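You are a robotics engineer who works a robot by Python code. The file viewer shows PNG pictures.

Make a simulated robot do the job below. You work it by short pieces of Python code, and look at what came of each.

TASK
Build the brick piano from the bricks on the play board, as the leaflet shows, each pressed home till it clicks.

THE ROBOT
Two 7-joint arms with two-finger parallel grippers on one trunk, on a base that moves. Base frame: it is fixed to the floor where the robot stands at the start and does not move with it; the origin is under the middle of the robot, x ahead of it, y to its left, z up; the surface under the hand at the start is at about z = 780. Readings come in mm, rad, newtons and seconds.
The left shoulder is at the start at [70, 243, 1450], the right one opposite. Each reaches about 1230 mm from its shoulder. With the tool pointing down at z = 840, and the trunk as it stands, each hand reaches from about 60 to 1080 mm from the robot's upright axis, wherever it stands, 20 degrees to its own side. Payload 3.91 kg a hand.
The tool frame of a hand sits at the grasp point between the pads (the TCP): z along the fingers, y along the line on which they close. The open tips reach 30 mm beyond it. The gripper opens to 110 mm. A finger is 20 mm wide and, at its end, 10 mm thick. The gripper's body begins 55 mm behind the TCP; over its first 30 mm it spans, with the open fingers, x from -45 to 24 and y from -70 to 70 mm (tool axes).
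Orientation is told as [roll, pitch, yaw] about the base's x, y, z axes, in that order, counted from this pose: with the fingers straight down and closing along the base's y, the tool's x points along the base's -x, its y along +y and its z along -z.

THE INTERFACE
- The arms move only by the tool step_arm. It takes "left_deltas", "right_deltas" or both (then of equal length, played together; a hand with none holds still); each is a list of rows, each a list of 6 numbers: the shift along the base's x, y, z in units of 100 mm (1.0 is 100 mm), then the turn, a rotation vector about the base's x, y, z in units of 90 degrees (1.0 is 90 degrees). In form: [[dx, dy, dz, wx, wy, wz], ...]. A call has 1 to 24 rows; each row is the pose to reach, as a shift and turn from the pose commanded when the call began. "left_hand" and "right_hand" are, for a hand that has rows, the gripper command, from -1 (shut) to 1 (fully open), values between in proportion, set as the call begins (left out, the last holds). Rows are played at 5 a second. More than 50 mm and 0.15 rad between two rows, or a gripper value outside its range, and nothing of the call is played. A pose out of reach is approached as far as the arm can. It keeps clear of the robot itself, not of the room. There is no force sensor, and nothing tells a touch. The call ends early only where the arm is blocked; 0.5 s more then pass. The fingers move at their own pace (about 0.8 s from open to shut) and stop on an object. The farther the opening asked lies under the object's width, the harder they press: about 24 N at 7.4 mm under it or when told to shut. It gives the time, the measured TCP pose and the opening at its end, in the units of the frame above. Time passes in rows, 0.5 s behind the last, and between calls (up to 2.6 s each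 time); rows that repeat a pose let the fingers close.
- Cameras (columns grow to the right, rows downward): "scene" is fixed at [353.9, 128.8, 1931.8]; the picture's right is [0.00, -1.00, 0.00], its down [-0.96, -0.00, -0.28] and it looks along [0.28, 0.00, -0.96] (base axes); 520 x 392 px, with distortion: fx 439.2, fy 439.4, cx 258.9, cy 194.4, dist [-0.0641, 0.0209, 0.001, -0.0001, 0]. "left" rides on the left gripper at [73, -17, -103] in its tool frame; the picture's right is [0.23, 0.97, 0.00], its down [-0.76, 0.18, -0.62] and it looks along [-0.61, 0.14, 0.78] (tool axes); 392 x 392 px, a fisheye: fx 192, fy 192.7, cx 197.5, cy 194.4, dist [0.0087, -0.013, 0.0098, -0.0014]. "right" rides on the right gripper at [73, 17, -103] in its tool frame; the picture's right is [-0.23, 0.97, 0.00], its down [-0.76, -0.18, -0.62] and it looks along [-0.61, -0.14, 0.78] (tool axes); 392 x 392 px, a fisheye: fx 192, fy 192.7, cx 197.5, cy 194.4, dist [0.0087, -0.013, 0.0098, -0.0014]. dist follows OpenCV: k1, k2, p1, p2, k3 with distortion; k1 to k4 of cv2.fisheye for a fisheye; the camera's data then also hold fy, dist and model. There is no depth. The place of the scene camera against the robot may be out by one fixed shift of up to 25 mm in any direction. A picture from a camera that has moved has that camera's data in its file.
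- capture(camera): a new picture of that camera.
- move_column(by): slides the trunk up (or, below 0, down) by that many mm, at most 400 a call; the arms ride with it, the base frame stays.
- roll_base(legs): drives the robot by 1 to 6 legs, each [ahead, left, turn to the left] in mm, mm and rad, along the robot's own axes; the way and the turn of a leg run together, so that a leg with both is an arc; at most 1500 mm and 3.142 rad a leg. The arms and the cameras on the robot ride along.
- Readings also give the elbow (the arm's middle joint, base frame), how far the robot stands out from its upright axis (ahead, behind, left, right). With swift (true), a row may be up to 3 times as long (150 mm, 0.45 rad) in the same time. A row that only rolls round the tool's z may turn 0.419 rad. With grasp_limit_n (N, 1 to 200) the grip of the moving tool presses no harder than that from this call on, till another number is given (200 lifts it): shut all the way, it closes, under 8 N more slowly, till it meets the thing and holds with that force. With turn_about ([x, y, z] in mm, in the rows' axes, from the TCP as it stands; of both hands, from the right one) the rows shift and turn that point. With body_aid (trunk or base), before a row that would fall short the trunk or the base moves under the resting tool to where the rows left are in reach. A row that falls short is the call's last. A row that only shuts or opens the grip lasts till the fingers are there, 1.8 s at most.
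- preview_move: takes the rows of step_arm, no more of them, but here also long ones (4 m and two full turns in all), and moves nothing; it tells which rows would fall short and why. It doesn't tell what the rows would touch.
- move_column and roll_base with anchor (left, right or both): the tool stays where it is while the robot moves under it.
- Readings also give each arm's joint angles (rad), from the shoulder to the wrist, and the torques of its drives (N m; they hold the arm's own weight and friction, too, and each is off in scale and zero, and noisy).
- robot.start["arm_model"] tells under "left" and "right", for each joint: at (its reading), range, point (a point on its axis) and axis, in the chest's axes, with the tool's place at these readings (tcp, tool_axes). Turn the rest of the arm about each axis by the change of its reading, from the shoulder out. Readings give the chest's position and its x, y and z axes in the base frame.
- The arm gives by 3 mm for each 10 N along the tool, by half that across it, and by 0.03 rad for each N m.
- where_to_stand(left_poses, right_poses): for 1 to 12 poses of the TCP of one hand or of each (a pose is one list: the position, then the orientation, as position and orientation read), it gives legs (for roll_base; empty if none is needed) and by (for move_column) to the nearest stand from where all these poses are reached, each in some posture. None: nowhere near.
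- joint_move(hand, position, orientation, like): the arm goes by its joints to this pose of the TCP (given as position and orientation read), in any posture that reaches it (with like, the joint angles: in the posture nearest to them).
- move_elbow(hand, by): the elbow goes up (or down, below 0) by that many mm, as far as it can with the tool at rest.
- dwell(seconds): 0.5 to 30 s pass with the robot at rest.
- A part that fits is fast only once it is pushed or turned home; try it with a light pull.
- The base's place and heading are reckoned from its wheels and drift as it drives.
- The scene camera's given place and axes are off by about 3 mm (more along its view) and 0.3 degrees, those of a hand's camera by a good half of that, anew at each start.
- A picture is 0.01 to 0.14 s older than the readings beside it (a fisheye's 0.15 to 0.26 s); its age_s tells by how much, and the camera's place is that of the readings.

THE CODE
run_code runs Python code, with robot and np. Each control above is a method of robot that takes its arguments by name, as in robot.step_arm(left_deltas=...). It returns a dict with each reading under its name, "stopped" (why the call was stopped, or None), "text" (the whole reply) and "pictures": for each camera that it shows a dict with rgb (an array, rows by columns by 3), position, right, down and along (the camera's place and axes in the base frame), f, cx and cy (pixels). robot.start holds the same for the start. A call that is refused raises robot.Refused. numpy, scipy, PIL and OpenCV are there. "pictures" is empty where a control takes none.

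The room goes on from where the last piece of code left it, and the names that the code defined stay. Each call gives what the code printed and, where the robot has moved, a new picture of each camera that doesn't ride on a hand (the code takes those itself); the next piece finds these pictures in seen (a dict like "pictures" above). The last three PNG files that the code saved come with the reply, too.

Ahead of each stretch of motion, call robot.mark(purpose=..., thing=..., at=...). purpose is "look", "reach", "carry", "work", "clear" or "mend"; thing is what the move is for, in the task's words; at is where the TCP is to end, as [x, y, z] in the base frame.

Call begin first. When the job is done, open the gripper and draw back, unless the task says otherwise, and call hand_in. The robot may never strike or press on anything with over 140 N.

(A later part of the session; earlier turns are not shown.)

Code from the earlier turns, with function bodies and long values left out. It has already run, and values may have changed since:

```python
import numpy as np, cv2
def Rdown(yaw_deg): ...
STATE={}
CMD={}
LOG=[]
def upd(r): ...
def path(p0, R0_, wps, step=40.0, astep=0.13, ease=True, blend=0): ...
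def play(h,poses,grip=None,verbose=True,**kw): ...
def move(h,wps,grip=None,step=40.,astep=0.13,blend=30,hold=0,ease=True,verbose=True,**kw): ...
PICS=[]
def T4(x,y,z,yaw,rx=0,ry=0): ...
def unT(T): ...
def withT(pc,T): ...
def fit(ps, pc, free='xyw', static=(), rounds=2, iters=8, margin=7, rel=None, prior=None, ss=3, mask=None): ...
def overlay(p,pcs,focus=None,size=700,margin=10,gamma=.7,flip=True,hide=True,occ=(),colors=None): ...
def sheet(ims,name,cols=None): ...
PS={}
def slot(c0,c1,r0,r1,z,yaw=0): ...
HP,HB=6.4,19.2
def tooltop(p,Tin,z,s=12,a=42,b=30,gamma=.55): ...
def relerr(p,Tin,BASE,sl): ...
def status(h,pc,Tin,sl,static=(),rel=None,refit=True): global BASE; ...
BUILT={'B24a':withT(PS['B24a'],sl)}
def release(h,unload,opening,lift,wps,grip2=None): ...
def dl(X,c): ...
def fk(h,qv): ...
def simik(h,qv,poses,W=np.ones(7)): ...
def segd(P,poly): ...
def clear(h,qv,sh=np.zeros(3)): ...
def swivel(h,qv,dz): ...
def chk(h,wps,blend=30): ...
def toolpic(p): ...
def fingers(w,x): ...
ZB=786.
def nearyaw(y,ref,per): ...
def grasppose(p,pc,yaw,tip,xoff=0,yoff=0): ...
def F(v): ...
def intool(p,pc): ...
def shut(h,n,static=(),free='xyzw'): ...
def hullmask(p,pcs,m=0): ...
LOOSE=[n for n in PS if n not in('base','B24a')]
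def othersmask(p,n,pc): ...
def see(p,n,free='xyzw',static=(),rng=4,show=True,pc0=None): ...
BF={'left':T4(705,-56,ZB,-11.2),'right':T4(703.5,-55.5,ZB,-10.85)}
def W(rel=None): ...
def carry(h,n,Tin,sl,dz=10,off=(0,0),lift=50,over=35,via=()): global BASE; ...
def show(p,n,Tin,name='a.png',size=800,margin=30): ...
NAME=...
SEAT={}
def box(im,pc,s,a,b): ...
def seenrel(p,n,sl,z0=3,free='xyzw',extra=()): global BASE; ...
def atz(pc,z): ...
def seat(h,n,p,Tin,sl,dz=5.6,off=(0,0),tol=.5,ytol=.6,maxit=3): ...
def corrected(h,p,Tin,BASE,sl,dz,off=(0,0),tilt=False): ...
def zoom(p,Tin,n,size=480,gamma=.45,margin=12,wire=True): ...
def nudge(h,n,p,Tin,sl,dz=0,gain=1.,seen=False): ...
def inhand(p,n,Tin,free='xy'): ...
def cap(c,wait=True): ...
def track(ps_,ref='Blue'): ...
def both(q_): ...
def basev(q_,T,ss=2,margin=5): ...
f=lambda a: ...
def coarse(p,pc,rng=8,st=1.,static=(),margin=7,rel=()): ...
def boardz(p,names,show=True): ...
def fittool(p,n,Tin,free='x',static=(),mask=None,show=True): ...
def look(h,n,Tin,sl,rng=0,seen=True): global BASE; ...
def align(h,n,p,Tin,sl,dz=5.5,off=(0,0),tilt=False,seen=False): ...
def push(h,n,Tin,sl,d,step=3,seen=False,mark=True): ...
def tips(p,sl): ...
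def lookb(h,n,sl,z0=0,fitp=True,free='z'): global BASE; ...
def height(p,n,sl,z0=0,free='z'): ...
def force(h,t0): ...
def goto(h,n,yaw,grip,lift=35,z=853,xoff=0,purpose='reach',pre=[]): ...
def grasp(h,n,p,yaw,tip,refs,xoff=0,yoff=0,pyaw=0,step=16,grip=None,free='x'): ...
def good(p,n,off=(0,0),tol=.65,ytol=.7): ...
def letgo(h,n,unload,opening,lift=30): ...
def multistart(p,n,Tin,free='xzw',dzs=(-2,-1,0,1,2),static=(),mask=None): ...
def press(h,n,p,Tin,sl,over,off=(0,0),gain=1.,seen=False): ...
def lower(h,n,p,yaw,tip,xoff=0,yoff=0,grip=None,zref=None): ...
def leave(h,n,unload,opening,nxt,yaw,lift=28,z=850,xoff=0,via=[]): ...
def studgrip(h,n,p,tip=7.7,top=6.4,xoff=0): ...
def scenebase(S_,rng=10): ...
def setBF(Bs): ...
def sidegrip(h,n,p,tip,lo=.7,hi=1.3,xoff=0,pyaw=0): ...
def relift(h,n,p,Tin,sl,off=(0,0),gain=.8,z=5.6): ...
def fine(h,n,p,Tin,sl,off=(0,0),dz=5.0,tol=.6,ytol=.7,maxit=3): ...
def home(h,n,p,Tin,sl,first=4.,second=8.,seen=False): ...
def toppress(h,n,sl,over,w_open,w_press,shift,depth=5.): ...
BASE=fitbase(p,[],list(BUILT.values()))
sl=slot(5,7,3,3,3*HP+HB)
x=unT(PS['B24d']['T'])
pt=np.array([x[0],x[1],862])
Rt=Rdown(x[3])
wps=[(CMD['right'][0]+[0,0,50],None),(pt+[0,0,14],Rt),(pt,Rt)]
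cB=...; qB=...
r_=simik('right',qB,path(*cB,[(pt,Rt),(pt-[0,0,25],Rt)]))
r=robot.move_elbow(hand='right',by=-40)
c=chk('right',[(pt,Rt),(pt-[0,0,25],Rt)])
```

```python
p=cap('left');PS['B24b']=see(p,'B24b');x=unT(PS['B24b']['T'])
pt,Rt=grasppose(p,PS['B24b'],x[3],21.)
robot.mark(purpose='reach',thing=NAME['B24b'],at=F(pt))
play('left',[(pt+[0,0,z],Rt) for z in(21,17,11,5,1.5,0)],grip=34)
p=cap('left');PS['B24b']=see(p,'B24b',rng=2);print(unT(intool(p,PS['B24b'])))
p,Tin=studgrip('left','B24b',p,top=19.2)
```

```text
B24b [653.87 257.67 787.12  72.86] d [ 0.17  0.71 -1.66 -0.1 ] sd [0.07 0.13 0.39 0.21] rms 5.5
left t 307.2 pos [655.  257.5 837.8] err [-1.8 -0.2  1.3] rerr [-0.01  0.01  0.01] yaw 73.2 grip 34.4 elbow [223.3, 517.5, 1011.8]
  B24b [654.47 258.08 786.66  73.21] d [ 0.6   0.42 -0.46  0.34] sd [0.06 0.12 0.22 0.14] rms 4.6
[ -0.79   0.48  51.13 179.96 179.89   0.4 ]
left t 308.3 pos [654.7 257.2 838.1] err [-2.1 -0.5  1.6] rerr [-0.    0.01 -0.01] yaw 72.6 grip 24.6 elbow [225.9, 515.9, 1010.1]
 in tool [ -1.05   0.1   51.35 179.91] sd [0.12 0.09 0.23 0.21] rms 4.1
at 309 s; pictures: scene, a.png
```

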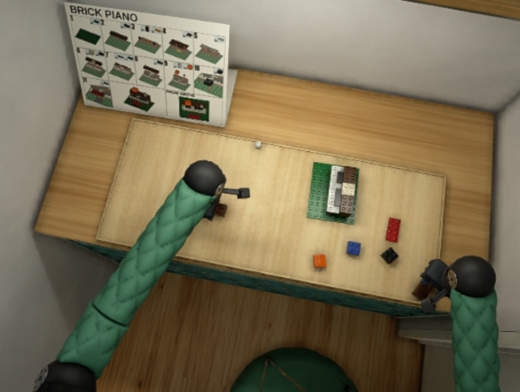

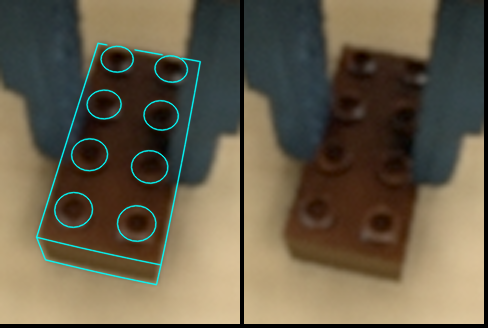

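```python
sl=slot(1,4,1,2,2*HP+2*HB)
p=carry('left','B24b',Tin,sl,dz=11,off=(1,1),lift=65,over=18)
p=align('left','B24b',p,Tin,sl,dz=6,off=(0,-.3),seen=True)
show(p,'B24b',Tin,size=600,margin=40)
```

```text
clearance 184 elbow [ 443.  311. 1062.] q [ 0.73  0.19 -1.09  1.46  0.72 -1.68  0.86]
left t 312.9 pos [ 726.2 -100.   900.3] err [-1.4  0.1  0.7] rerr [ 0. -0.  0.] yaw -8.9 grip 24.6 elbow [441.8, 315.8, 1062.7]
 base [699.99 -64.34 786.08  -8.8 ] sd [0.02 0.02 0.05 0.02] rms 9.7
 hand-rel [ 0.43  0.77 11.58 -0.06 -0.   -0.4 ]
 seen-rel [ 0.92  0.91 10.52 -0.08] sd [0.18 0.08 0.25 0.14] rms 5.8
 shift [-0.59 -1.   -5.58]
left t 314.1 pos [ 726.4 -101.2  896.5] err [-0.6 -0.1  2.5] rerr [ 0. -0. -0.] yaw -8.9 grip 24.6 elbow [441.0, 314.2, 1062.7]
 base [701.17 -64.32 787.7   -8.83] sd [0.02 0.02 0.06 0.02] rms 8.4
 hand-rel [-0.37 -0.27  6.25 -0.02 -0.   -0.4 ]
 seen-rel [-0.37 -0.28  5.95 -0.15] sd [0.28 0.11 0.37 0.18] rms 5.8
at 315 s; pictures: scene, a.png
```

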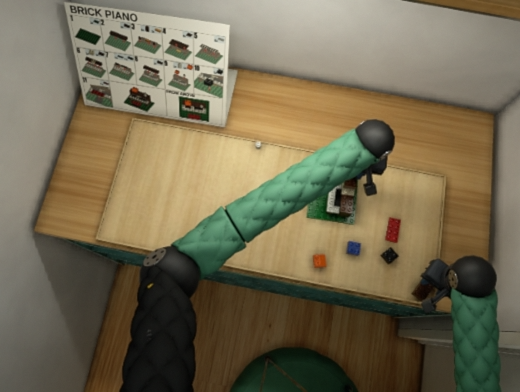

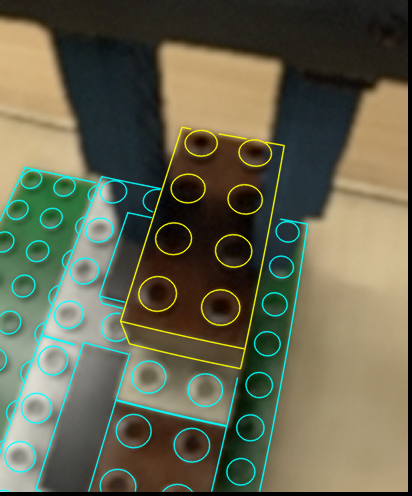

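```python
SEAT['left']=CMD['left'][0]-[0,0,p['e'][2]]
p=push('left','B24b',Tin,sl,p['e'][2]+5,step=2.5,seen=True);print(tips(p,sl)[:3])
if tips(p,sl)[2]<24.2 and np.hypot(*p['e'][:2])<.8:
    p=push('left','B24b',Tin,sl,14,mark=False,seen=True);print(tips(p,sl)[:3])
```

```text
left t 315.8 pos [ 725.3 -100.9  892.2] err [-1.7  0.2  9.5] rerr [ 0.01  0.   -0.  ] yaw -9.1 grip 24.6 elbow [440.5, 312.1, 1061.5]
 dF about 21 N
 base [700.86 -63.95 786.67  -8.93] sd [0.02 0.02 0.05 0.02] rms 8.8
 hand-rel [-0.96 -0.41  2.98 -0.04  0.17 -0.17]
 seen-rel [-2.4  -0.91  4.68 -0.23] sd [0.21 0.09 0.28 0.16] rms 6.1
[-1.93 -0.61 24.33]
at 316 s; pictures: scene
```

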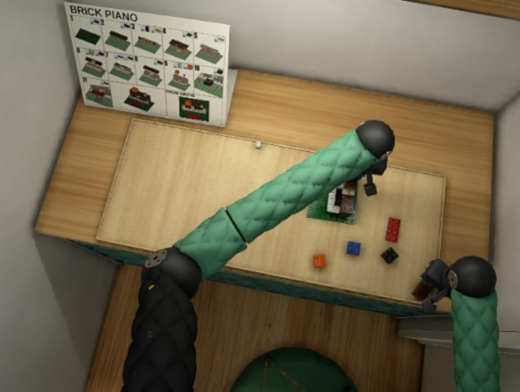

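```python
pp=[q_ for q_ in PICS if 'base' in q_][-2]
sheet([box(tooltop(q_,Tin,19.2,10,42,24,.5),PS['B24b'],10,42,24) for q_ in(pp,p)],'a.png')
g=lambda q_:cv2.cvtColor(tooltop(q_,Tin,23.7,6,36,11,.6),cv2.COLOR_RGB2GRAY).astype(np.float32)
a,b=g(pp),g(p);hp=lambda a:a-cv2.GaussianBlur(a,(0,0),14)
for y0,y1 in((15,120),(300,415)):
    r_=cv2.matchTemplate(hp(b)[max(0,y0-14):y1+14],hp(a)[y0:y1,12:-12],cv2.TM_CCOEFF_NORMED);_,mx,_,loc=cv2.minMaxLoc(r_);print((loc[0]-12)/6,(loc[1]-14)/6,mx)
```

```text
0.0 -0.16666666666666666 0.9894003868103027
0.0 0.0 0.9743242263793945
at 316 s; pictures: a.png
```

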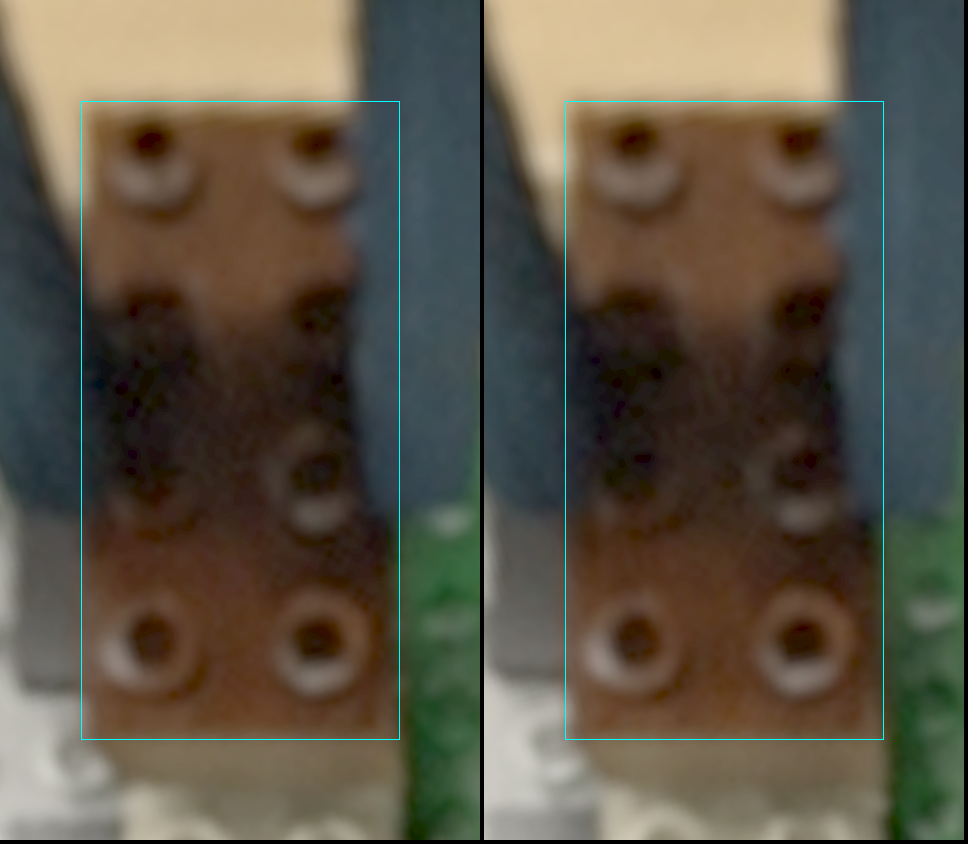

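```python
p=push('left','B24b',Tin,sl,12,mark=False,seen=True);print(tips(p,sl)[:3])
```

```text
left t 317.5 pos [ 726.6 -101.8  892.4] err [-0.4 -0.7 21.7] rerr [ 0. -0. -0.] yaw -9.0 grip 24.6 elbow [440.9, 309.6, 1062.8]
 dF about 35 N
 base [701.85 -64.72 787.4   -8.9 ] sd [0.02 0.02 0.06 0.02] rms 8.6
 hand-rel [-0.74 -0.59  2.46 -0.01  0.11 -0.4 ]
 seen-rel [-2.36 -0.96  4.76 -0.22] sd [0.22 0.1  0.29 0.17] rms 6.1
[-1.79 -0.78 23.8 ]
at 318 s; pictures: scene
```

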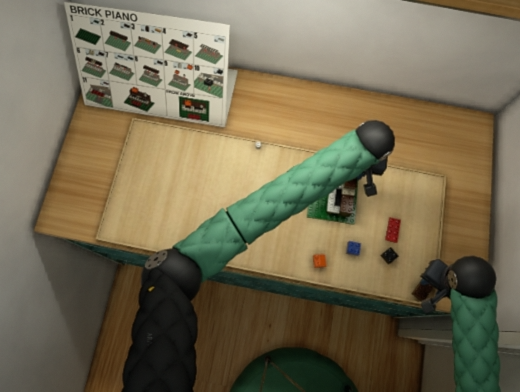

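```python
pg=[q_ for q_ in PICS if q_['cam']=='left' and 'base' not in q_][-1]
T=T4(*unT(Tin));T[2,3]=50.4;T[1,3]=0;Tin=fittool(pg,'B24b',T,'x')
p['e']=relerr(p,Tin,withT(BASE,p['base']),sl)[0];print(p['e'])
SEAT['left'][2]-=.95
h='left';R=CMD[h][1];s=SEAT[h];d=(p['base']@sl)[:3,:3]@[1.1,.3,0]
robot.mark(purpose='mend',thing=NAME['B24b'],at=F(s))
play(h,[(s+[0,0,-5],R),(s+[0,0,2],R),(s+[0,0,5.8],R),(s+d+[0,0,5.8],R)])
p=look(h,'B24b',Tin,sl);print(tips(p,sl)[:3])
```

```text
in tool [ -0.65   0.    50.4  179.91] sd [0.06 0.   0.   0.  ] rms 4.2
[-1.14 -0.7   3.4  -0.01  0.11 -0.4 ]
left t 319.2 pos [ 726.4 -103.3  894.3] err [-1.8 -2.3  1.7] rerr [ 0.  0. -0.] yaw -9.1 grip 24.6 elbow [437.9, 313.3, 1059.5]
 base [701.78 -67.07 786.9   -9.1 ] sd [0.02 0.02 0.06 0.02] rms 9.1
 hand-rel [-1.21  0.26  5.5   0.14 -0.   -0.29]
 seen-rel [-1.71  0.33  5.87 -0.29] sd [0.21 0.08 0.28 0.15] rms 6.2
[-1.82  0.22 25.9 ]
at 320 s; pictures: scene
```

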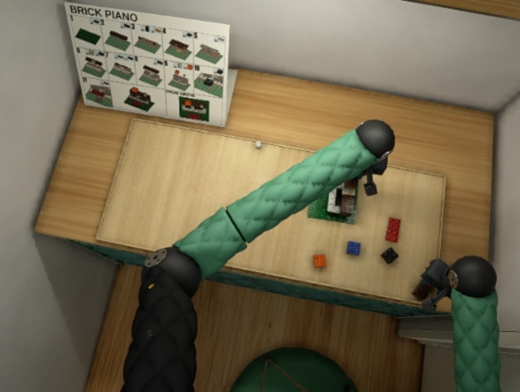

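```python
p,ok=fine('left','B24b',p,Tin,sl,off=(.35,0),dz=4.8,tol=.5);print(ok)
if ok:
    SEAT['left']=CMD['left'][0]-[0,0,p['e'][2]]
    p=push('left','B24b',Tin,sl,p['e'][2]+6,step=2.5,seen=True);print(tips(p,sl)[:3])
    if tips(p,sl)[2]<23.6:
        p=push('left','B24b',Tin,sl,13,mark=False,seen=True);print(tips(p,sl)[:3])
```

```text
shift [ 1.07 -0.36 -0.7 ]
left t 320.1 pos [ 728.3 -102.1  892.5] err [-0.9 -0.8  0.6] rerr [ 0.  0. -0.] yaw -9.1 grip 24.6 elbow [437.9, 311.6, 1057.3]
 base [701.61 -65.77 786.53  -9.06] sd [0.02 0.02 0.06 0.02] rms 9.0
 hand-rel [ 0.61  0.52  4.37  0.09 -0.   -0.29]
 shift [-0.2  -0.28  0.43]
left t 320.9 pos [ 728.3 -102.   892.3] err [-0.7 -0.4 -0. ] rerr [0. 0. 0.] yaw -9.1 grip 24.6 elbow [440.1, 312.9, 1060.2]
 base [701.61 -65.78 786.57  -9.05] sd [0.02 0.02 0.06 0.02] rms 8.8
 hand-rel [ 0.61  0.53  4.13  0.09 -0.   -0.29]
 shift [-0.2  -0.29  0.67]
left t 322.1 pos [ 728.8 -102.   893.1] err [-0.  -0.1  0.1] rerr [0. 0. 0.] yaw -9.1 grip 24.6 elbow [440.5, 312.1, 1061.6]
 base [702.24 -65.93 786.41  -9.05] sd [0.02 0.02 0.06 0.02] rms 9.1
 hand-rel [ 0.56  0.67  5.09  0.08 -0.   -0.29]
False
at 323 s; pictures: scene
```

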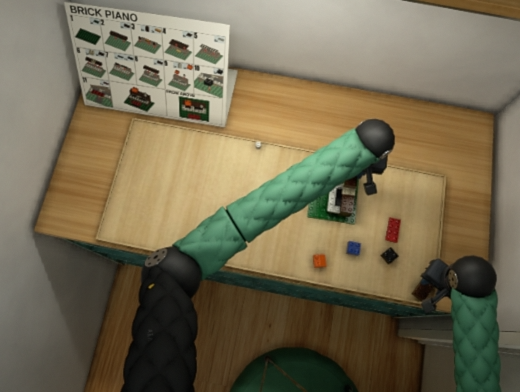

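```python
p=align('left','B24b',p,Tin,sl,dz=4.8,off=(.45,-.1))
def gohome(h,n,p,Tin,sl,thr,first=6,second=13):
    SEAT[h]=CMD[h][0]-[0,0,p['e'][2]]
    p=push(h,n,Tin,sl,p['e'][2]+first,step=2.5,seen=True);print(' tips',tips(p,sl)[:3])
    if tips(p,sl)[2]<thr:
        p=push(h,n,Tin,sl,second,mark=False,seen=True);print(' tips',tips(p,sl)[:3])
    return p
if good(p,'B24b',(.35,0),tol=.6): p=gohome('left','B24b',p,Tin,sl,23.7)
```

```text
shift [-0.22 -0.74 -0.29]
left t 322.9 pos [ 726.9 -102.5  892.7] err [-1.7  0.1  0. ] rerr [0. 0. 0.] yaw -9.1 grip 24.6 elbow [438.0, 311.6, 1059.3]
 base [701.43 -65.5  786.81  -9.  ] sd [0.02 0.02 0.05 0.02] rms 9.4
 hand-rel [-0.4  -0.44  4.49  0.03 -0.   -0.29]
at 323 s; pictures: scene
```

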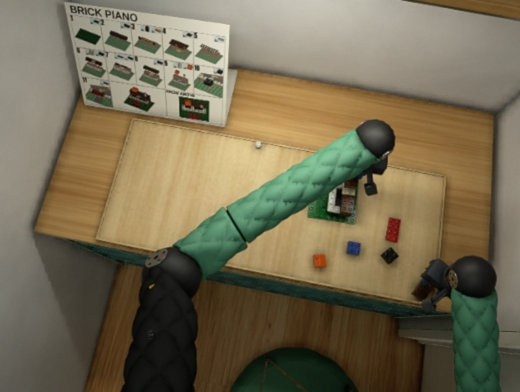

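```python
np.set_printoptions(precision=3)
for q_ in [q_ for q_ in PICS if 'e' in q_][-7:]:
    print(q_['cmd'][0].round(2),q_['e'][:3].round(2),np.array(q_['state']['left_joint angles']),q_['state']['chest position'])
t,R,pts,axs=fk('left',STATE['left_joint angles']);J=np.vstack([np.cross(axs,(t-pts)/1000).T,axs.T]);print(J[:3]);print(np.linalg.pinv(J)[:,:3].T)
np.set_printoptions(precision=2)
```

```text
[ 727.04 -101.1   882.72] [-0.96 -0.41  2.98] [ 0.73   0.188 -1.093  1.468  0.717 -1.679  0.864] [5.7, -1.1, 1449.8]
[ 727.04 -101.1   870.72] [-1.14 -0.7   3.4 ] [ 0.728  0.185 -1.091  1.459  0.712 -1.674  0.86 ] [2.4, -0.5, 1450.3]
[ 728.17 -100.98  892.57] [-1.21  0.26  5.5 ] [ 0.726  0.19  -1.087  1.478  0.712 -1.684  0.866] [9.1, -2.9, 1448.3]
[ 729.24 -101.33  891.87] [0.61 0.52 4.37] [ 0.726  0.188 -1.087  1.471  0.712 -1.681  0.862] [8.9, -2.8, 1448.4]
[ 729.04 -101.62  892.3 ] [0.61 0.53 4.13] [ 0.726  0.188 -1.087  1.471  0.712 -1.681  0.862] [9.0, -2.8, 1448.4]
[ 728.83 -101.91  892.97] [0.56 0.67 5.09] [ 0.726  0.188 -1.087  1.473  0.712 -1.682  0.862] [9.0, -2.8, 1448.4]
[ 728.61 -102.65  892.68] [-0.4  -0.44  4.49] [ 0.726  0.188 -1.087  1.473  0.712 -1.682  0.864] [9.0, -2.8, 1448.4]
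[[ 0.552  0.228  0.356 -0.196 -0.161  0.099  0.   ]
 [-0.     0.846  0.119 -0.282 -0.099 -0.162  0.   ]
 [ 0.652 -0.257  0.346  0.379 -0.001  0.     0.   ]]
[[ 1.002 -0.69   0.302 -2.471  0.352  0.709 -1.334]
 [-0.327  1.601  0.379  1.306  0.378 -0.038 -0.446]
 [ 0.563  0.169  0.454  1.374  0.567 -1.521  0.507]]
at 323 s; pictures: none, as the robot has not moved
```

```python
p=align('left','B24b',p,Tin,sl,dz=4.7,off=(.2,-.1))
if good(p,'B24b',(.25,0),tol=.65): p=gohome('left','B24b',p,Tin,sl,23.7)
```

```text
shift [0.65 0.24 0.21]
left t 323.9 pos [ 728.  -102.9  893.5] err [-1.3 -0.5  0.6] rerr [ 0.  0. -0.] yaw -9.5 grip 24.6 elbow [441.0, 311.2, 1062.9]
 base [701.23 -64.92 787.21  -8.97] sd [0.02 0.02 0.06 0.02] rms 8.3
 hand-rel [ 0.75 -1.06  4.69 -0.45  0.11 -0.23]
at 324 s; pictures: scene
```

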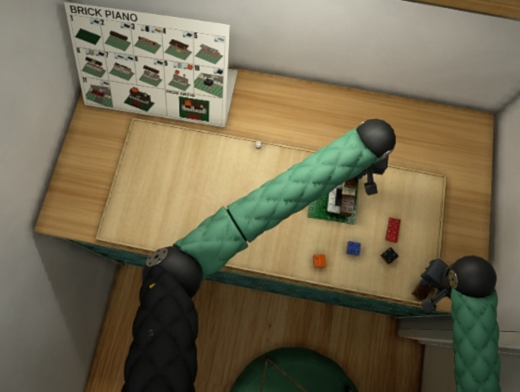

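```python
p=align('left','B24b',p,Tin,sl,dz=4.6,off=(.65,-.15))
if good(p,'B24b',(.25,0),tol=.7): p=gohome('left','B24b',p,Tin,sl,23.7)
```

```text
shift [ 0.04  0.91 -0.09]
left t 325.6 pos [ 729.2 -103.5  893.4] err [-0.1 -2.   0.6] rerr [ 0.01 -0.01 -0.  ] yaw -8.9 grip 24.6 elbow [437.2, 312.9, 1058.9]
 base [702.85 -66.77 786.18  -8.94] sd [0.02 0.02 0.05 0.02] rms 9.2
 hand-rel [ 0.72  0.21  5.43  0.08  0.23 -0.8 ]
left t 327.3 pos [ 727.3 -104.2  892.5] err [-2.  -2.7 11.1] rerr [ 0.01 -0.   -0.  ] yaw -9.1 grip 24.6 elbow [441.4, 307.2, 1059.8]
 dF about 22 N
 base [700.84 -66.45 787.5   -8.92] sd [0.02 0.02 0.05 0.02] rms 9.1
 hand-rel [ 0.74 -0.79  3.4  -0.11  0.34 -0.52]
 seen-rel [ 1.42 -0.67  2.06 -0.16] sd [0.21 0.11 0.27 0.2 ] rms 6.0
 tips [ 0.05 -0.95 23.8 ]
at 328 s; pictures: scene
```

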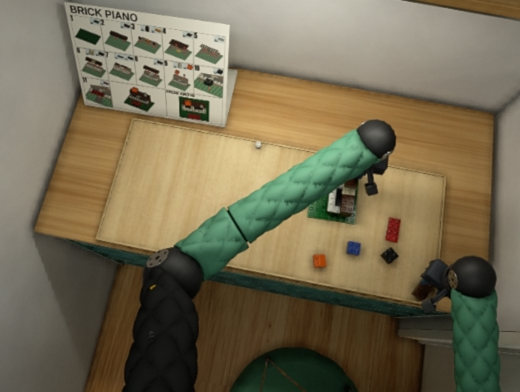

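```python
def base6(q_,n,Tin,T0=None):
    H=withT(PS[n],q_['TT']@Tin)
    pc,x,sd,vs=fit(q_,withT(BASE,q_['base'] if T0 is None else T0),'xyzwt',static=[H],ss=2,rel=list(BUILT.values()),iters=8,margin=5)
    return pc,x,sd,vs[0].rms
for q_ in [q_ for q_ in PICS if 'e' in q_][-12:]:
    pc,x,sd,rm=base6(q_,'B24b',Tin)
    print(q_['cmd'][0],relerr(q_,Tin,withT(BASE,q_['base']),sl)[0][:3],'->',relerr(q_,Tin,pc,sl)[0],'tilt',x[4:],sd[4:],round(rm,1))
```

```text
[ 727.63 -100.11  899.55] [ 0.04  0.67 12.52] -> [ 0.1   0.5  12.21 -0.04  0.27 -0.24] tilt [-0.27 -0.16] [0.03 0.04] 9.7
[ 727.04 -101.1   893.98] [-0.77 -0.37  7.2 ] -> [-0.81 -0.49  6.85 -0.02  0.28 -0.41] tilt [-0.28  0.01] [0.04 0.04] 8.4
[ 727.04 -101.1   882.72] [-1.36 -0.51  3.93] -> [-1.44 -0.61  3.81 -0.05  0.38 -0.31] tilt [-0.21  0.14] [0.03 0.04] 8.8
[ 727.04 -101.1   870.72] [-1.14 -0.7   3.4 ] -> [-1.29 -0.79  3.37 -0.04  0.28 -0.57] tilt [-0.17  0.17] [0.03 0.04] 8.6
[ 728.17 -100.98  892.57] [-1.21  0.26  5.5 ] -> [-1.33  0.15  5.11  0.08  0.33 -0.44] tilt [-0.33  0.15] [0.03 0.04] 9.0
[ 729.24 -101.33  891.87] [0.61 0.52 4.37] -> [ 0.58  0.4   4.01  0.11  0.34 -0.38] tilt [-0.34  0.09] [0.03 0.04] 8.9
[ 729.04 -101.62  892.3 ] [0.61 0.53 4.13] -> [ 0.54  0.41  3.88  0.08  0.31 -0.38] tilt [-0.31  0.09] [0.03 0.04] 8.7
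[ 728.83 -101.91  892.97] [0.56 0.67 5.09] -> [ 0.41  0.55  4.59  0.02  0.37 -0.44] tilt [-0.37  0.15] [0.03 0.04] 9.0
[ 728.61 -102.65  892.68] [-0.4  -0.44  4.49] -> [-0.42 -0.52  4.1   0.02  0.28 -0.39] tilt [-0.28  0.1 ] [0.03 0.04] 9.4
[ 729.26 -102.4   892.89] [ 0.75 -1.06  4.69] -> [ 0.73 -1.16  4.47 -0.46  0.34 -0.27] tilt [-0.23  0.04] [0.04 0.04] 8.2
[ 729.3  -101.49  892.8 ] [0.72 0.21 5.43] -> [ 0.72  0.09  5.11  0.08  0.52 -0.74] tilt [-0.3  -0.07] [0.03 0.04] 9.2
[ 729.3  -101.49  881.37] [ 0.74 -0.79  3.4 ] -> [ 0.69 -0.93  3.12 -0.13  0.64 -0.61] tilt [-0.3  0.1] [0.03 0.04] 9.1
at 328 s; pictures: none, as the robot has not moved
```

```python
p=push('left','B24b',Tin,sl,9,mark=False,seen=True);print(tips(p,sl)[:3])
```

```text
left t 328.8 pos [ 727.5 -104.2  892.4] err [-1.8 -2.7 20. ] rerr [ 0.01 -0.   -0.  ] yaw -9.1 grip 24.6 elbow [440.0, 304.5, 1062.5]
 dF about 28 N
 base [701.06 -66.47 787.53  -8.95] sd [0.02 0.02 0.05 0.02] rms 9.0
 hand-rel [ 0.86 -0.85  3.28 -0.07  0.34 -0.63]
 seen-rel [ 1.15 -0.83  2.43 -0.18] sd [0.21 0.11 0.27 0.19] rms 6.2
[ 0.13 -1.01 23.67]
at 329 s; pictures: scene
```

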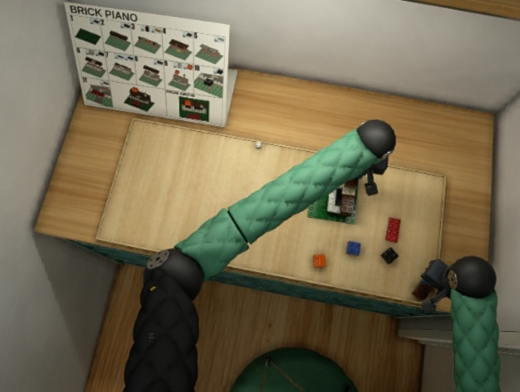

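```python
def hop(h,n,p,Tin,sl,zc,off=(0,0),gain=1.,over=2.5):
    # zc: hand-rel height of first touch
    R=CMD[h][1];e=p['e'];d=(p['base']@sl)[:3,:3]@[(off[0]-e[0])*gain,(off[1]-e[1])*gain,0];s=np.r_[CMD[h][0][:2],SEAT[h][2]+zc]
    robot.mark(purpose='mend',thing=NAME[n],at=F(s+d))
    z0=CMD[h][0][2]-s[2];up=[(s+[0,0,z0/2],R)] if z0<-10 else []
    play(h,up+[(s+[0,0,0],R),(s+[0,0,3],R),(s+d+[0,0,3],R),(s+d+[0,0,1],R),(s+d+[0,0,-1],R),(s+d+[0,0,-over],R)])
    p=look(h,n,Tin,sl,seen=False);print(' tips',tips(p,sl)[:3],STATE[h+'_joint torques']);return p
p=hop('left','B24b',p,Tin,sl,3.4,off=(.1,0),over=3.5)
```

```text
left t 331.1 pos [ 727.9 -102.3  892.9] err [-0.8 -1.8  5.6] rerr [ 0. -0. -0.] yaw -9.0 grip 24.6 elbow [439.6, 311.7, 1060.6]
 base [703.61 -66.8  787.57  -8.86] sd [0.02 0.02 0.06 0.02] rms 8.4
 hand-rel [-1.73  0.77  3.73 -0.05 -0.   -0.57]
 tips [-2.44  0.73 24.13] [54.16, -5.85, 10.16, 8.21, -0.04, 0.45, -0.23]
at 332 s; pictures: scene
```

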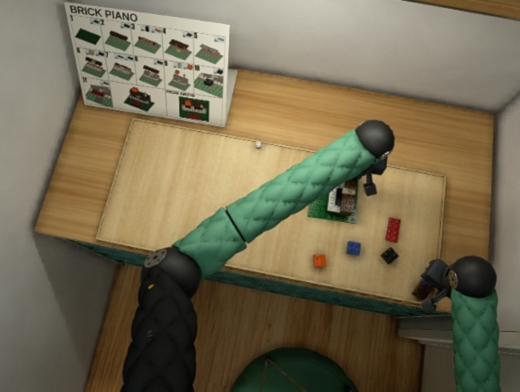

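```python
p=hop('left','B24b',p,Tin,sl,3.4,off=(.1,0),gain=.85,over=3.)
```

```text
left t 333.0 pos [ 728.1 -103.   891.6] err [-2.  -1.6  3.8] rerr [ 0.   -0.01 -0.  ] yaw -9.0 grip 24.6 elbow [440.0, 309.1, 1064.3]
 base [702.05 -66.22 787.15  -8.87] sd [0.02 0.02 0.05 0.02] rms 9.1
 hand-rel [ 0.24 -0.07  2.86 -0.04  0.06 -0.63]
 tips [-0.49 -0.13 23.25] [58.42, -7.4, 12.05, 10.58, 0.15, 0.01, -0.05]
at 333 s; pictures: scene
```

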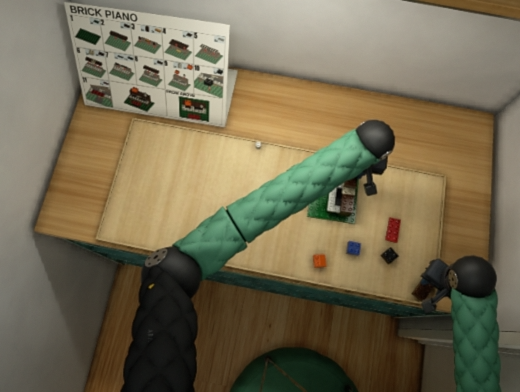

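```python
import inspect
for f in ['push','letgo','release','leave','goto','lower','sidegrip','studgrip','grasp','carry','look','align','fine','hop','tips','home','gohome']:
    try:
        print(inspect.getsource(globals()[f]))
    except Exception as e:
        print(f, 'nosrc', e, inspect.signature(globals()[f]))
print(CMD, STATE.keys() if isinstance(STATE,dict) else STATE)
```

```text
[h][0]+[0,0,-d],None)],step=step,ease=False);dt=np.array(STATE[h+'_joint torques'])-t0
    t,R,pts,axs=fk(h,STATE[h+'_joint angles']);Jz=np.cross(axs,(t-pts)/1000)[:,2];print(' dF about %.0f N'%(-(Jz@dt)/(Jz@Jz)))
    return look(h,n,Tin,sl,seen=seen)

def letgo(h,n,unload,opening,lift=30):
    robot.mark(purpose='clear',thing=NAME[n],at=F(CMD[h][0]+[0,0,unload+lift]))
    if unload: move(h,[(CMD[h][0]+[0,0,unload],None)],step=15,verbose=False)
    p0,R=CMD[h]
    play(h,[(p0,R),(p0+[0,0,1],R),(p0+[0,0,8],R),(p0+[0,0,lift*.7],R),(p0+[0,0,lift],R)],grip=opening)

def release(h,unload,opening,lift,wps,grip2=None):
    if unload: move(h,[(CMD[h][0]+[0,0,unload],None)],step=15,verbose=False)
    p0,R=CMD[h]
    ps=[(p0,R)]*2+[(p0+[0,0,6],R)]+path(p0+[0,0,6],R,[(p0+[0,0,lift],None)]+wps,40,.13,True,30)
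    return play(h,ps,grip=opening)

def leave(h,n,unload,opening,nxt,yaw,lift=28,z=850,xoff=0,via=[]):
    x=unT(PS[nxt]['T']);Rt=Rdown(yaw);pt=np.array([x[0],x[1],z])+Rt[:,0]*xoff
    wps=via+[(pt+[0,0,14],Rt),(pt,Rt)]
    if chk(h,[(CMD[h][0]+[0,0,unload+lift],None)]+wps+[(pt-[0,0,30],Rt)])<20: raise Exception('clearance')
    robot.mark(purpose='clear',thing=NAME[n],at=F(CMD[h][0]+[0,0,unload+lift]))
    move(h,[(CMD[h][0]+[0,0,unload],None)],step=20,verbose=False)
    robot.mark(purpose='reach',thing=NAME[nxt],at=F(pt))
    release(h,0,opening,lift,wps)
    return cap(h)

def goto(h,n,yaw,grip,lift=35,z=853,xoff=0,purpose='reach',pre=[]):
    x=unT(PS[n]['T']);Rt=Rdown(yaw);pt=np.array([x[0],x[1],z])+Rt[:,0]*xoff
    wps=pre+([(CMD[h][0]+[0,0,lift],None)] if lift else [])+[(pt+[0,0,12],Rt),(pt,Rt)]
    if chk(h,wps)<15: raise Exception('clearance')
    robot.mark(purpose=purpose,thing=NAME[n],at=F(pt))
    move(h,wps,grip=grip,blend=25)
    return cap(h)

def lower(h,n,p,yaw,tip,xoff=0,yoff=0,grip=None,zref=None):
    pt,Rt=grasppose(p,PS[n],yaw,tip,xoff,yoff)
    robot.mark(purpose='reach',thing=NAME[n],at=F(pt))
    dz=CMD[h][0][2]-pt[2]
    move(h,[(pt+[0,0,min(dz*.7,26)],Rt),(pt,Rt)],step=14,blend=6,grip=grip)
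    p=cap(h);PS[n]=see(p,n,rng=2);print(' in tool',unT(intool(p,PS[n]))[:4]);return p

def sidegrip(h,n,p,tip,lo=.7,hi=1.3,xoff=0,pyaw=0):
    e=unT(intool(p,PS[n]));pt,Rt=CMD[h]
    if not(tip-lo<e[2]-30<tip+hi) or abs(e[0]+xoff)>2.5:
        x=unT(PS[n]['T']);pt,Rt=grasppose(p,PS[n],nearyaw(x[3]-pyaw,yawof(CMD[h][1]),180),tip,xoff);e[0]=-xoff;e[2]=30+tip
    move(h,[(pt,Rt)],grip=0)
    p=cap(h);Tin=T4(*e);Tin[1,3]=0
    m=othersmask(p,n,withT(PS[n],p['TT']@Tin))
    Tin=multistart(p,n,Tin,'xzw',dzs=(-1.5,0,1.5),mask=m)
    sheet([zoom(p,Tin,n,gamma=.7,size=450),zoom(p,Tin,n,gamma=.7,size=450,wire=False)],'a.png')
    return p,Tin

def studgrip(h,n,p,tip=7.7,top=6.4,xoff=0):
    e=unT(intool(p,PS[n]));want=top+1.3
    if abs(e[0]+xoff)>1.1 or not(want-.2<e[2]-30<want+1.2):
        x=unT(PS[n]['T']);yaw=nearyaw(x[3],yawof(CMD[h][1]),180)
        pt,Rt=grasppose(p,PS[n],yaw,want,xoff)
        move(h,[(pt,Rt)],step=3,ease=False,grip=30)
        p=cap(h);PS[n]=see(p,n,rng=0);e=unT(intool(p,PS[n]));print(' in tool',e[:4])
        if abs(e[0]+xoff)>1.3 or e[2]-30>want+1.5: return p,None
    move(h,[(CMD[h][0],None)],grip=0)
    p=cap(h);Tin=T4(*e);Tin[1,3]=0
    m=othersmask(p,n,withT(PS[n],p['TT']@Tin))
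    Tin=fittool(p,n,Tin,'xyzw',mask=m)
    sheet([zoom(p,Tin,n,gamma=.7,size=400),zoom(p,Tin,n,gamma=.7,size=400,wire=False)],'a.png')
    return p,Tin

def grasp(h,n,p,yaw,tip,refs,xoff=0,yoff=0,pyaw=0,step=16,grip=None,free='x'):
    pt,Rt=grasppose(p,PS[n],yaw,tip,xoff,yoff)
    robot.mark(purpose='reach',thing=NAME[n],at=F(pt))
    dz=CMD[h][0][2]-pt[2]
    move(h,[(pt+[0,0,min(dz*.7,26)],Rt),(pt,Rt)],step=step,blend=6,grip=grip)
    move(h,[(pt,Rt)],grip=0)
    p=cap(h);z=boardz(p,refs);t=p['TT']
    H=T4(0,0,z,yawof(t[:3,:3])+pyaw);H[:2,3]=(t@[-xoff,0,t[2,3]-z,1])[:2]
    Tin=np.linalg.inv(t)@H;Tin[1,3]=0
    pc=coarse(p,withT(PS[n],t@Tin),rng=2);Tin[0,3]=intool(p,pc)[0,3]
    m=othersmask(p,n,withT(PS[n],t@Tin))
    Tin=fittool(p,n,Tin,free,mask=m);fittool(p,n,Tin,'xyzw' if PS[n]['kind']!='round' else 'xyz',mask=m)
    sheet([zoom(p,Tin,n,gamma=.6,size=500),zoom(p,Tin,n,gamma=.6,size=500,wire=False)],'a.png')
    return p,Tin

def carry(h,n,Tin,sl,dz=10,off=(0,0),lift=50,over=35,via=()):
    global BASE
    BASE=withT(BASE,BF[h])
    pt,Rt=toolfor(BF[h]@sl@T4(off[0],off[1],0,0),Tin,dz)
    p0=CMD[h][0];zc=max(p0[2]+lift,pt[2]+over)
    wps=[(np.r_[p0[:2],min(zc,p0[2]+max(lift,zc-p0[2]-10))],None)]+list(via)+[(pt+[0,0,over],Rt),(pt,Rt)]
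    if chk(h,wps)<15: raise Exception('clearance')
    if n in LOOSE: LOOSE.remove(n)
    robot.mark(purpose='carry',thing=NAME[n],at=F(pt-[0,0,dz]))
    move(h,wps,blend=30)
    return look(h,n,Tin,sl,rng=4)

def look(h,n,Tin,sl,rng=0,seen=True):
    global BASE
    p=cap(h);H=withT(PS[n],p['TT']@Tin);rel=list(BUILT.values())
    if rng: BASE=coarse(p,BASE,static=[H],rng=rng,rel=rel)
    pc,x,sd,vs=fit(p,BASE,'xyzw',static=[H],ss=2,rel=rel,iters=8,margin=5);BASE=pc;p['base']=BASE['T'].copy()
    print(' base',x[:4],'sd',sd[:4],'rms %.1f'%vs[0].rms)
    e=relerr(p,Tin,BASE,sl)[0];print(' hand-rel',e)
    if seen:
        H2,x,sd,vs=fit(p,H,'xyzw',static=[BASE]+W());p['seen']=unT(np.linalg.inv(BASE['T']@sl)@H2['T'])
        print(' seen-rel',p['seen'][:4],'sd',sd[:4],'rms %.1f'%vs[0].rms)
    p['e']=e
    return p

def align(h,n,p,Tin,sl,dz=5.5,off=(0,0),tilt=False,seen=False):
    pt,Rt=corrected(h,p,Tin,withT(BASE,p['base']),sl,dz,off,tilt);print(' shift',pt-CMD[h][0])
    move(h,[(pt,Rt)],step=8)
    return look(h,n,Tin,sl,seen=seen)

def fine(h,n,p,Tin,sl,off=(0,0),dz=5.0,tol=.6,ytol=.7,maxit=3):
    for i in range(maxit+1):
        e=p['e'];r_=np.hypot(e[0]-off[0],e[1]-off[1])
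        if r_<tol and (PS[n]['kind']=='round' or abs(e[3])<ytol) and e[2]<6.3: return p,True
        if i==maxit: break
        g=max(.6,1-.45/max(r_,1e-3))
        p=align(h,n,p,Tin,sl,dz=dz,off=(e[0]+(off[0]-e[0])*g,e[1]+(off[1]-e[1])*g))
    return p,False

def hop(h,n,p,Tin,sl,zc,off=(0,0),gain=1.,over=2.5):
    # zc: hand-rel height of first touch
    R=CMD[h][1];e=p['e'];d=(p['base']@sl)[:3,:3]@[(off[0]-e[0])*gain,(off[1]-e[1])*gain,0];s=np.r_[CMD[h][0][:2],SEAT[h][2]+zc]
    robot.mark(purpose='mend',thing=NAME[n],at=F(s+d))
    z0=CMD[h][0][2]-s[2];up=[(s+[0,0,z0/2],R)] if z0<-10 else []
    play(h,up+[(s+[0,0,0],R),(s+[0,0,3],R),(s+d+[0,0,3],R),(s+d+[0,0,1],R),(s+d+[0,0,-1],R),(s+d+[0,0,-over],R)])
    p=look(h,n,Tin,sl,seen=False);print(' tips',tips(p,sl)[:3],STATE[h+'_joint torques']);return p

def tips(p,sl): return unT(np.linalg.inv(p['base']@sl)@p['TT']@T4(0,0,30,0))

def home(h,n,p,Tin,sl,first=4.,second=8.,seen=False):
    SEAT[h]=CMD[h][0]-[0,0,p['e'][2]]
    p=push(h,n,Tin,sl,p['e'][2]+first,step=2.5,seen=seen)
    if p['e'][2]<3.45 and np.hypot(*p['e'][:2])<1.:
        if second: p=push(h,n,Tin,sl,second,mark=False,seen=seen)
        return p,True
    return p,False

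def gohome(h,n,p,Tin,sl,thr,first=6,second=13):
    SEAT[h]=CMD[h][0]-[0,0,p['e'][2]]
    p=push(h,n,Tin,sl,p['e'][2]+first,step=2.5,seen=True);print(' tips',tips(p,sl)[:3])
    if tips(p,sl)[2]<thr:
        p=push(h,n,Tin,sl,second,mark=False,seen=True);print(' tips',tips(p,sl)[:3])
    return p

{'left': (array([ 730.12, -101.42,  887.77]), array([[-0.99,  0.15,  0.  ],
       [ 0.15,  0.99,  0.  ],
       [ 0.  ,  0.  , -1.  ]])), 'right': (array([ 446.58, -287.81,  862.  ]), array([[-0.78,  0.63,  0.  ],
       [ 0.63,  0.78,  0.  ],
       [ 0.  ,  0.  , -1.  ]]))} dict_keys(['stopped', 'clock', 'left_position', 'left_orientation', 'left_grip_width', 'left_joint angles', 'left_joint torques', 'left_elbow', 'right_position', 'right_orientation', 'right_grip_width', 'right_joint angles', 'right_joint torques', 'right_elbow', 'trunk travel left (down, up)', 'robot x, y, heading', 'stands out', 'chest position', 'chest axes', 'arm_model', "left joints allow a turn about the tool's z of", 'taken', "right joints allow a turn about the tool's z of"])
at 333 s; pictures: none, as the robot has not moved
```

```python
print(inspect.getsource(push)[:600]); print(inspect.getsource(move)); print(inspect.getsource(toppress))
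print(SEAT, CMD['left'][0])
p=push('left','B24b',Tin,sl,17,seen=True);print(tips(p,sl)[:3], STATE['left_position'], CMD['left'][0])
```

```text
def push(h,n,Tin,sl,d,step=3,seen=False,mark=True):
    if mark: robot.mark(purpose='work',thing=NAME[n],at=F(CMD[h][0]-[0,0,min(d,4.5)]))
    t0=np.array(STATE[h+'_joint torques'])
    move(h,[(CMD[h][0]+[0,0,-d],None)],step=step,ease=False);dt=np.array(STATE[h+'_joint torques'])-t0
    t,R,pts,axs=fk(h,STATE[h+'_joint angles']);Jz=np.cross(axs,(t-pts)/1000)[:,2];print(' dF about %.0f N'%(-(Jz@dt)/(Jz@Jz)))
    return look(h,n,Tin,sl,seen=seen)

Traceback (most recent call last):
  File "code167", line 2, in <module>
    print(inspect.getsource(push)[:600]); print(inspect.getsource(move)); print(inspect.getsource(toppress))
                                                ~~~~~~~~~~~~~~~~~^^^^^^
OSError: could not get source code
at 333 s; pictures: none, as the robot has not moved
```

```python
print(SEAT, CMD['left'][0], STATE['left_position'])
p=push('left','B24b',Tin,sl,17,seen=True);print(tips(p,sl)[:3], STATE['left_position'], CMD['left'][0])
```

```text
{'right': array([698.5 , -93.47, 858.88]), 'left': array([ 729.3 , -101.49,  887.37])} [ 730.12 -101.42  887.77] [728.1, -102.9, 891.6]
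left t 334.8 pos [ 728.1 -103.   888.7] err [-2.  -1.6 17.9] rerr [ 0. -0. -0.] yaw -9.0 grip 24.6 elbow [439.6, 309.5, 1059.5]
 dF about 36 N
 base [701.95 -66.34 787.6   -8.88] sd [0.02 0.02 0.05 0.02] rms 10.0
 hand-rel [ 0.36 -0.12 -0.6  -0.03  0.06 -0.52]
 seen-rel [-1.03 -0.4   0.74 -0.52] sd [0.16 0.09 0.23 0.15] rms 7.1
[-0.33 -0.18 19.8 ] [728.2, -103.1, 888.6] [ 730.12 -101.42  870.77]
at 335 s; pictures: scene
```

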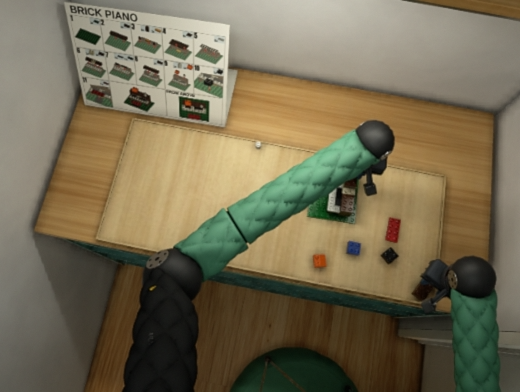

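```python
p=push('left','B24b',Tin,sl,6,seen=True,mark=False);print(tips(p,sl)[:3], STATE['left_position'], CMD['left'][0])
Hs=withT(PS['B24b'],p['base']@sl)
from PIL import Image
im=Image.fromarray(p['rgb']).resize((900,900),Image.LANCZOS);im.save('a.png')
```

```text
left t 336.1 pos [ 728.3 -103.2  888.6] err [-1.8 -1.8 23.8] rerr [ 0.01 -0.   -0.  ] yaw -9.0 grip 24.6 elbow [441.3, 304.0, 1057.3]
 dF about 15 N
 base [702.02 -66.46 787.59  -8.92] sd [0.02 0.02 0.05 0.02] rms 8.7
 hand-rel [ 0.43 -0.07 -0.58  0.01  0.17 -0.52]
 seen-rel [-1.04 -0.35  0.84 -0.59] sd [0.18 0.1  0.25 0.18] rms 6.0
[-0.26 -0.17 19.81] [728.3, -103.3, 888.6] [ 730.12 -101.42  864.77]
at 337 s; pictures: scene, a.png
```

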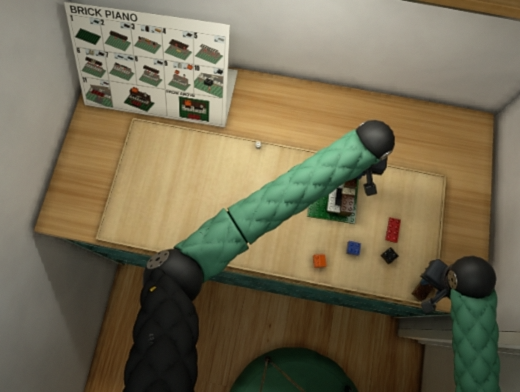

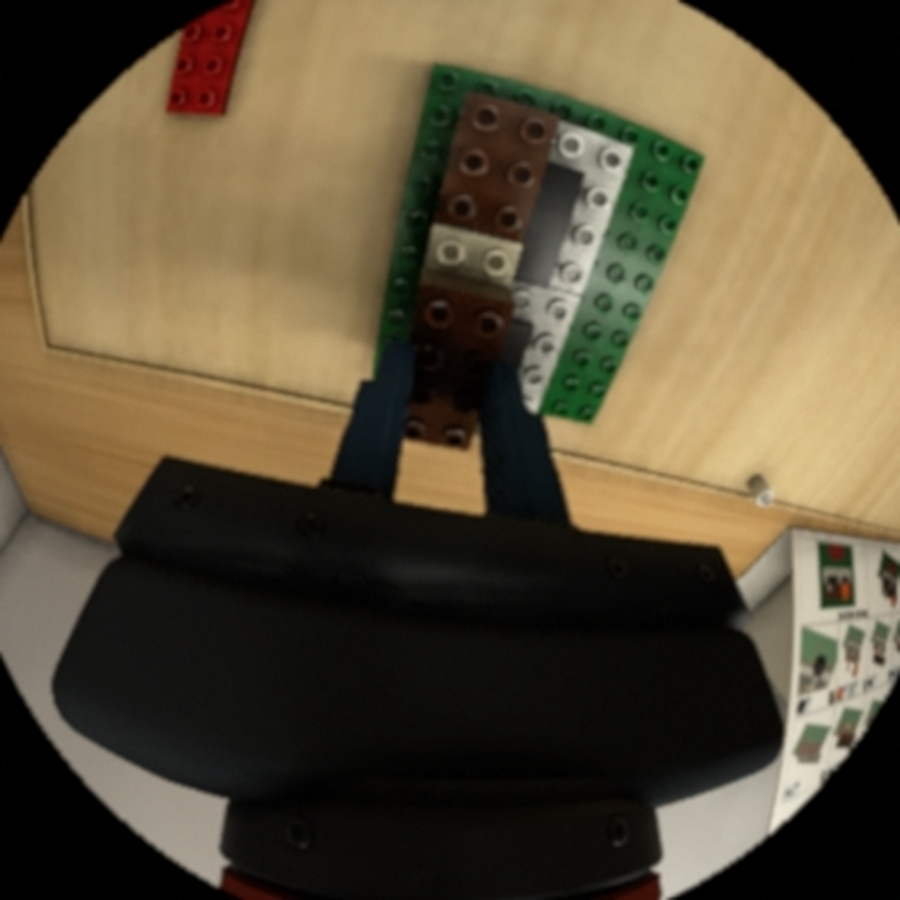

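```python
import cv2
S=seen['scene']
def sray(u,v,S=S):
    K=np.array([[439.2,0,258.9],[0,439.4,194.4],[0,0,1]]);d=np.array([-0.0641,0.0209,0.001,-0.0001,0])
    x=cv2.undistortPoints(np.array([[[u,v]]],float),K,d)[0,0]
    return np.array(S['position']),np.array(S['along'])+x[0]*np.array(S['right'])+x[1]*np.array(S['down'])
def sat(u,v,z):
    o,d=sray(u,v);return o+d*(z-o[2])/d[2]
print('RW',sat(258,145,797),unT(PS['RW']['T']))
print('leaflet BR',sat(224,126,782),'BL',sat(82,104,782),'foot back R',sat(237,70,782))
for z in (950,1000,1050): print('TR',z,sat(230,24,z))
Image.fromarray(S['rgb'][0:200,150:350]).resize((900,900),Image.LANCZOS).save('a.png')
print({k:(v if not hasattr(v,'shape') else v.shape) for k,v in PS['RW'].items() if k!='T'}.keys())
print(PS['RW']['kind'],PS['Or']['kind'],LOOSE)
```

```text
RW [834.96 133.33 797.  ] [837.05 133.73 786.     0.     0.     0.  ]
leaflet BR [899.96 231.26 782.  ] BL [971.79 653.14 782.  ] foot back R [1084.72  197.57  782.  ]
TR 950 [1119.47  209.07  950.  ]
TR 1000 [1080.48  204.98 1000.  ]
TR 1050 [1041.49  200.9  1050.  ]
dict_keys(['nx', 'ny', 'h', 'col', 'kind'])
round slope ['RW', 'Red', 'B24d', 'K22', 'Blue', 'Or']
at 337 s; pictures: a.png
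```

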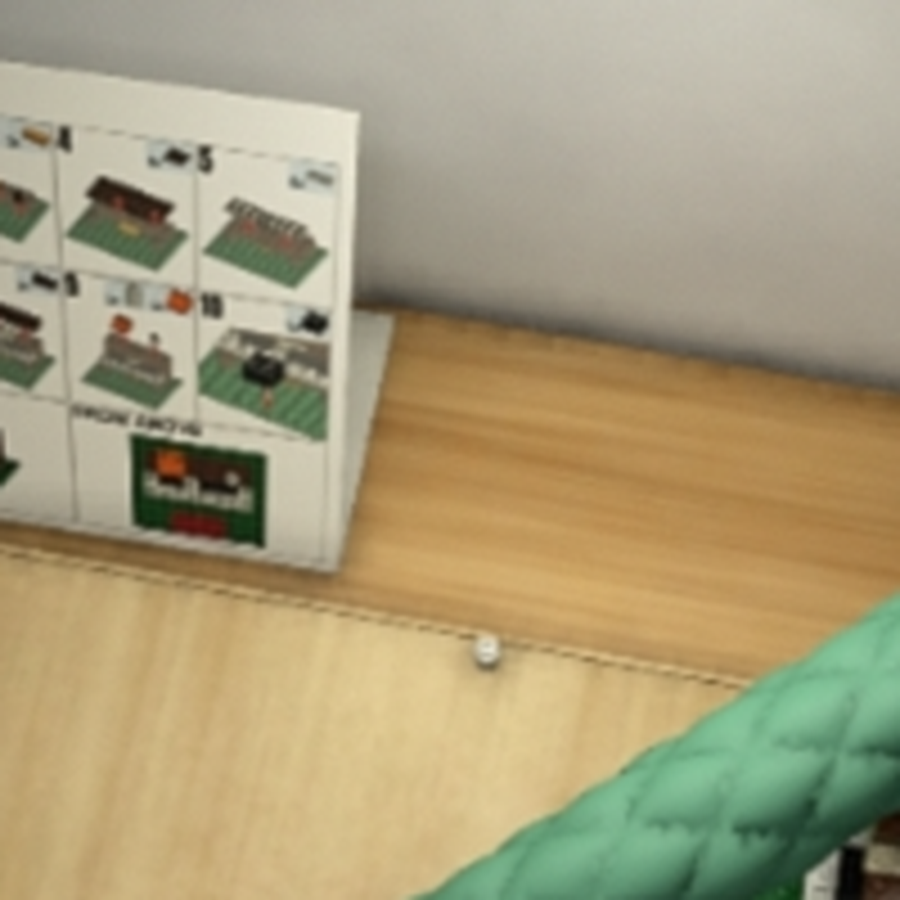

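```python
BUILT['B24b']=withT(PS['B24b'],sl); BF['left']=atz(BASE,ZB)['T']; BF['right']=BF['left']@T4(0,0,0,.4)
LW=leave('left','B24b',24.5,30,'RW',-9,lift=28,z=852)
PS['RW']=see(LW,'RW',rng=8)
print(unT(PS['RW']['T']))
sheet([zoom(LW,intool(LW,PS['RW']),'RW',size=450),Image.fromarray(LW['rgb']).resize((450,450))],'a.png') if False else Image.fromarray(LW['rgb']).resize((900,900),Image.LANCZOS).save('a.png')
```

```text
clearance 244 elbow [ 432.  418. 1086.] q [ 0.74  0.39 -1.    1.24  0.81 -1.47  0.51]
left t 341.7 pos [834.9 132.2 854.9] err [-2.1 -1.5  2.9] rerr [ 0. -0.  0.] yaw -8.9 grip 29.6 elbow [432.8, 435.4, 1092.6]
  RW [851.2  142.34 764.54   0.  ] d [ 14.15   8.62 -21.46   0.  ] sd [1.01 0.24 1.99 0.  ] rms 8.5
[851.2  142.34 764.54   0.     0.     0.  ]
at 342 s; pictures: scene, a.png
```

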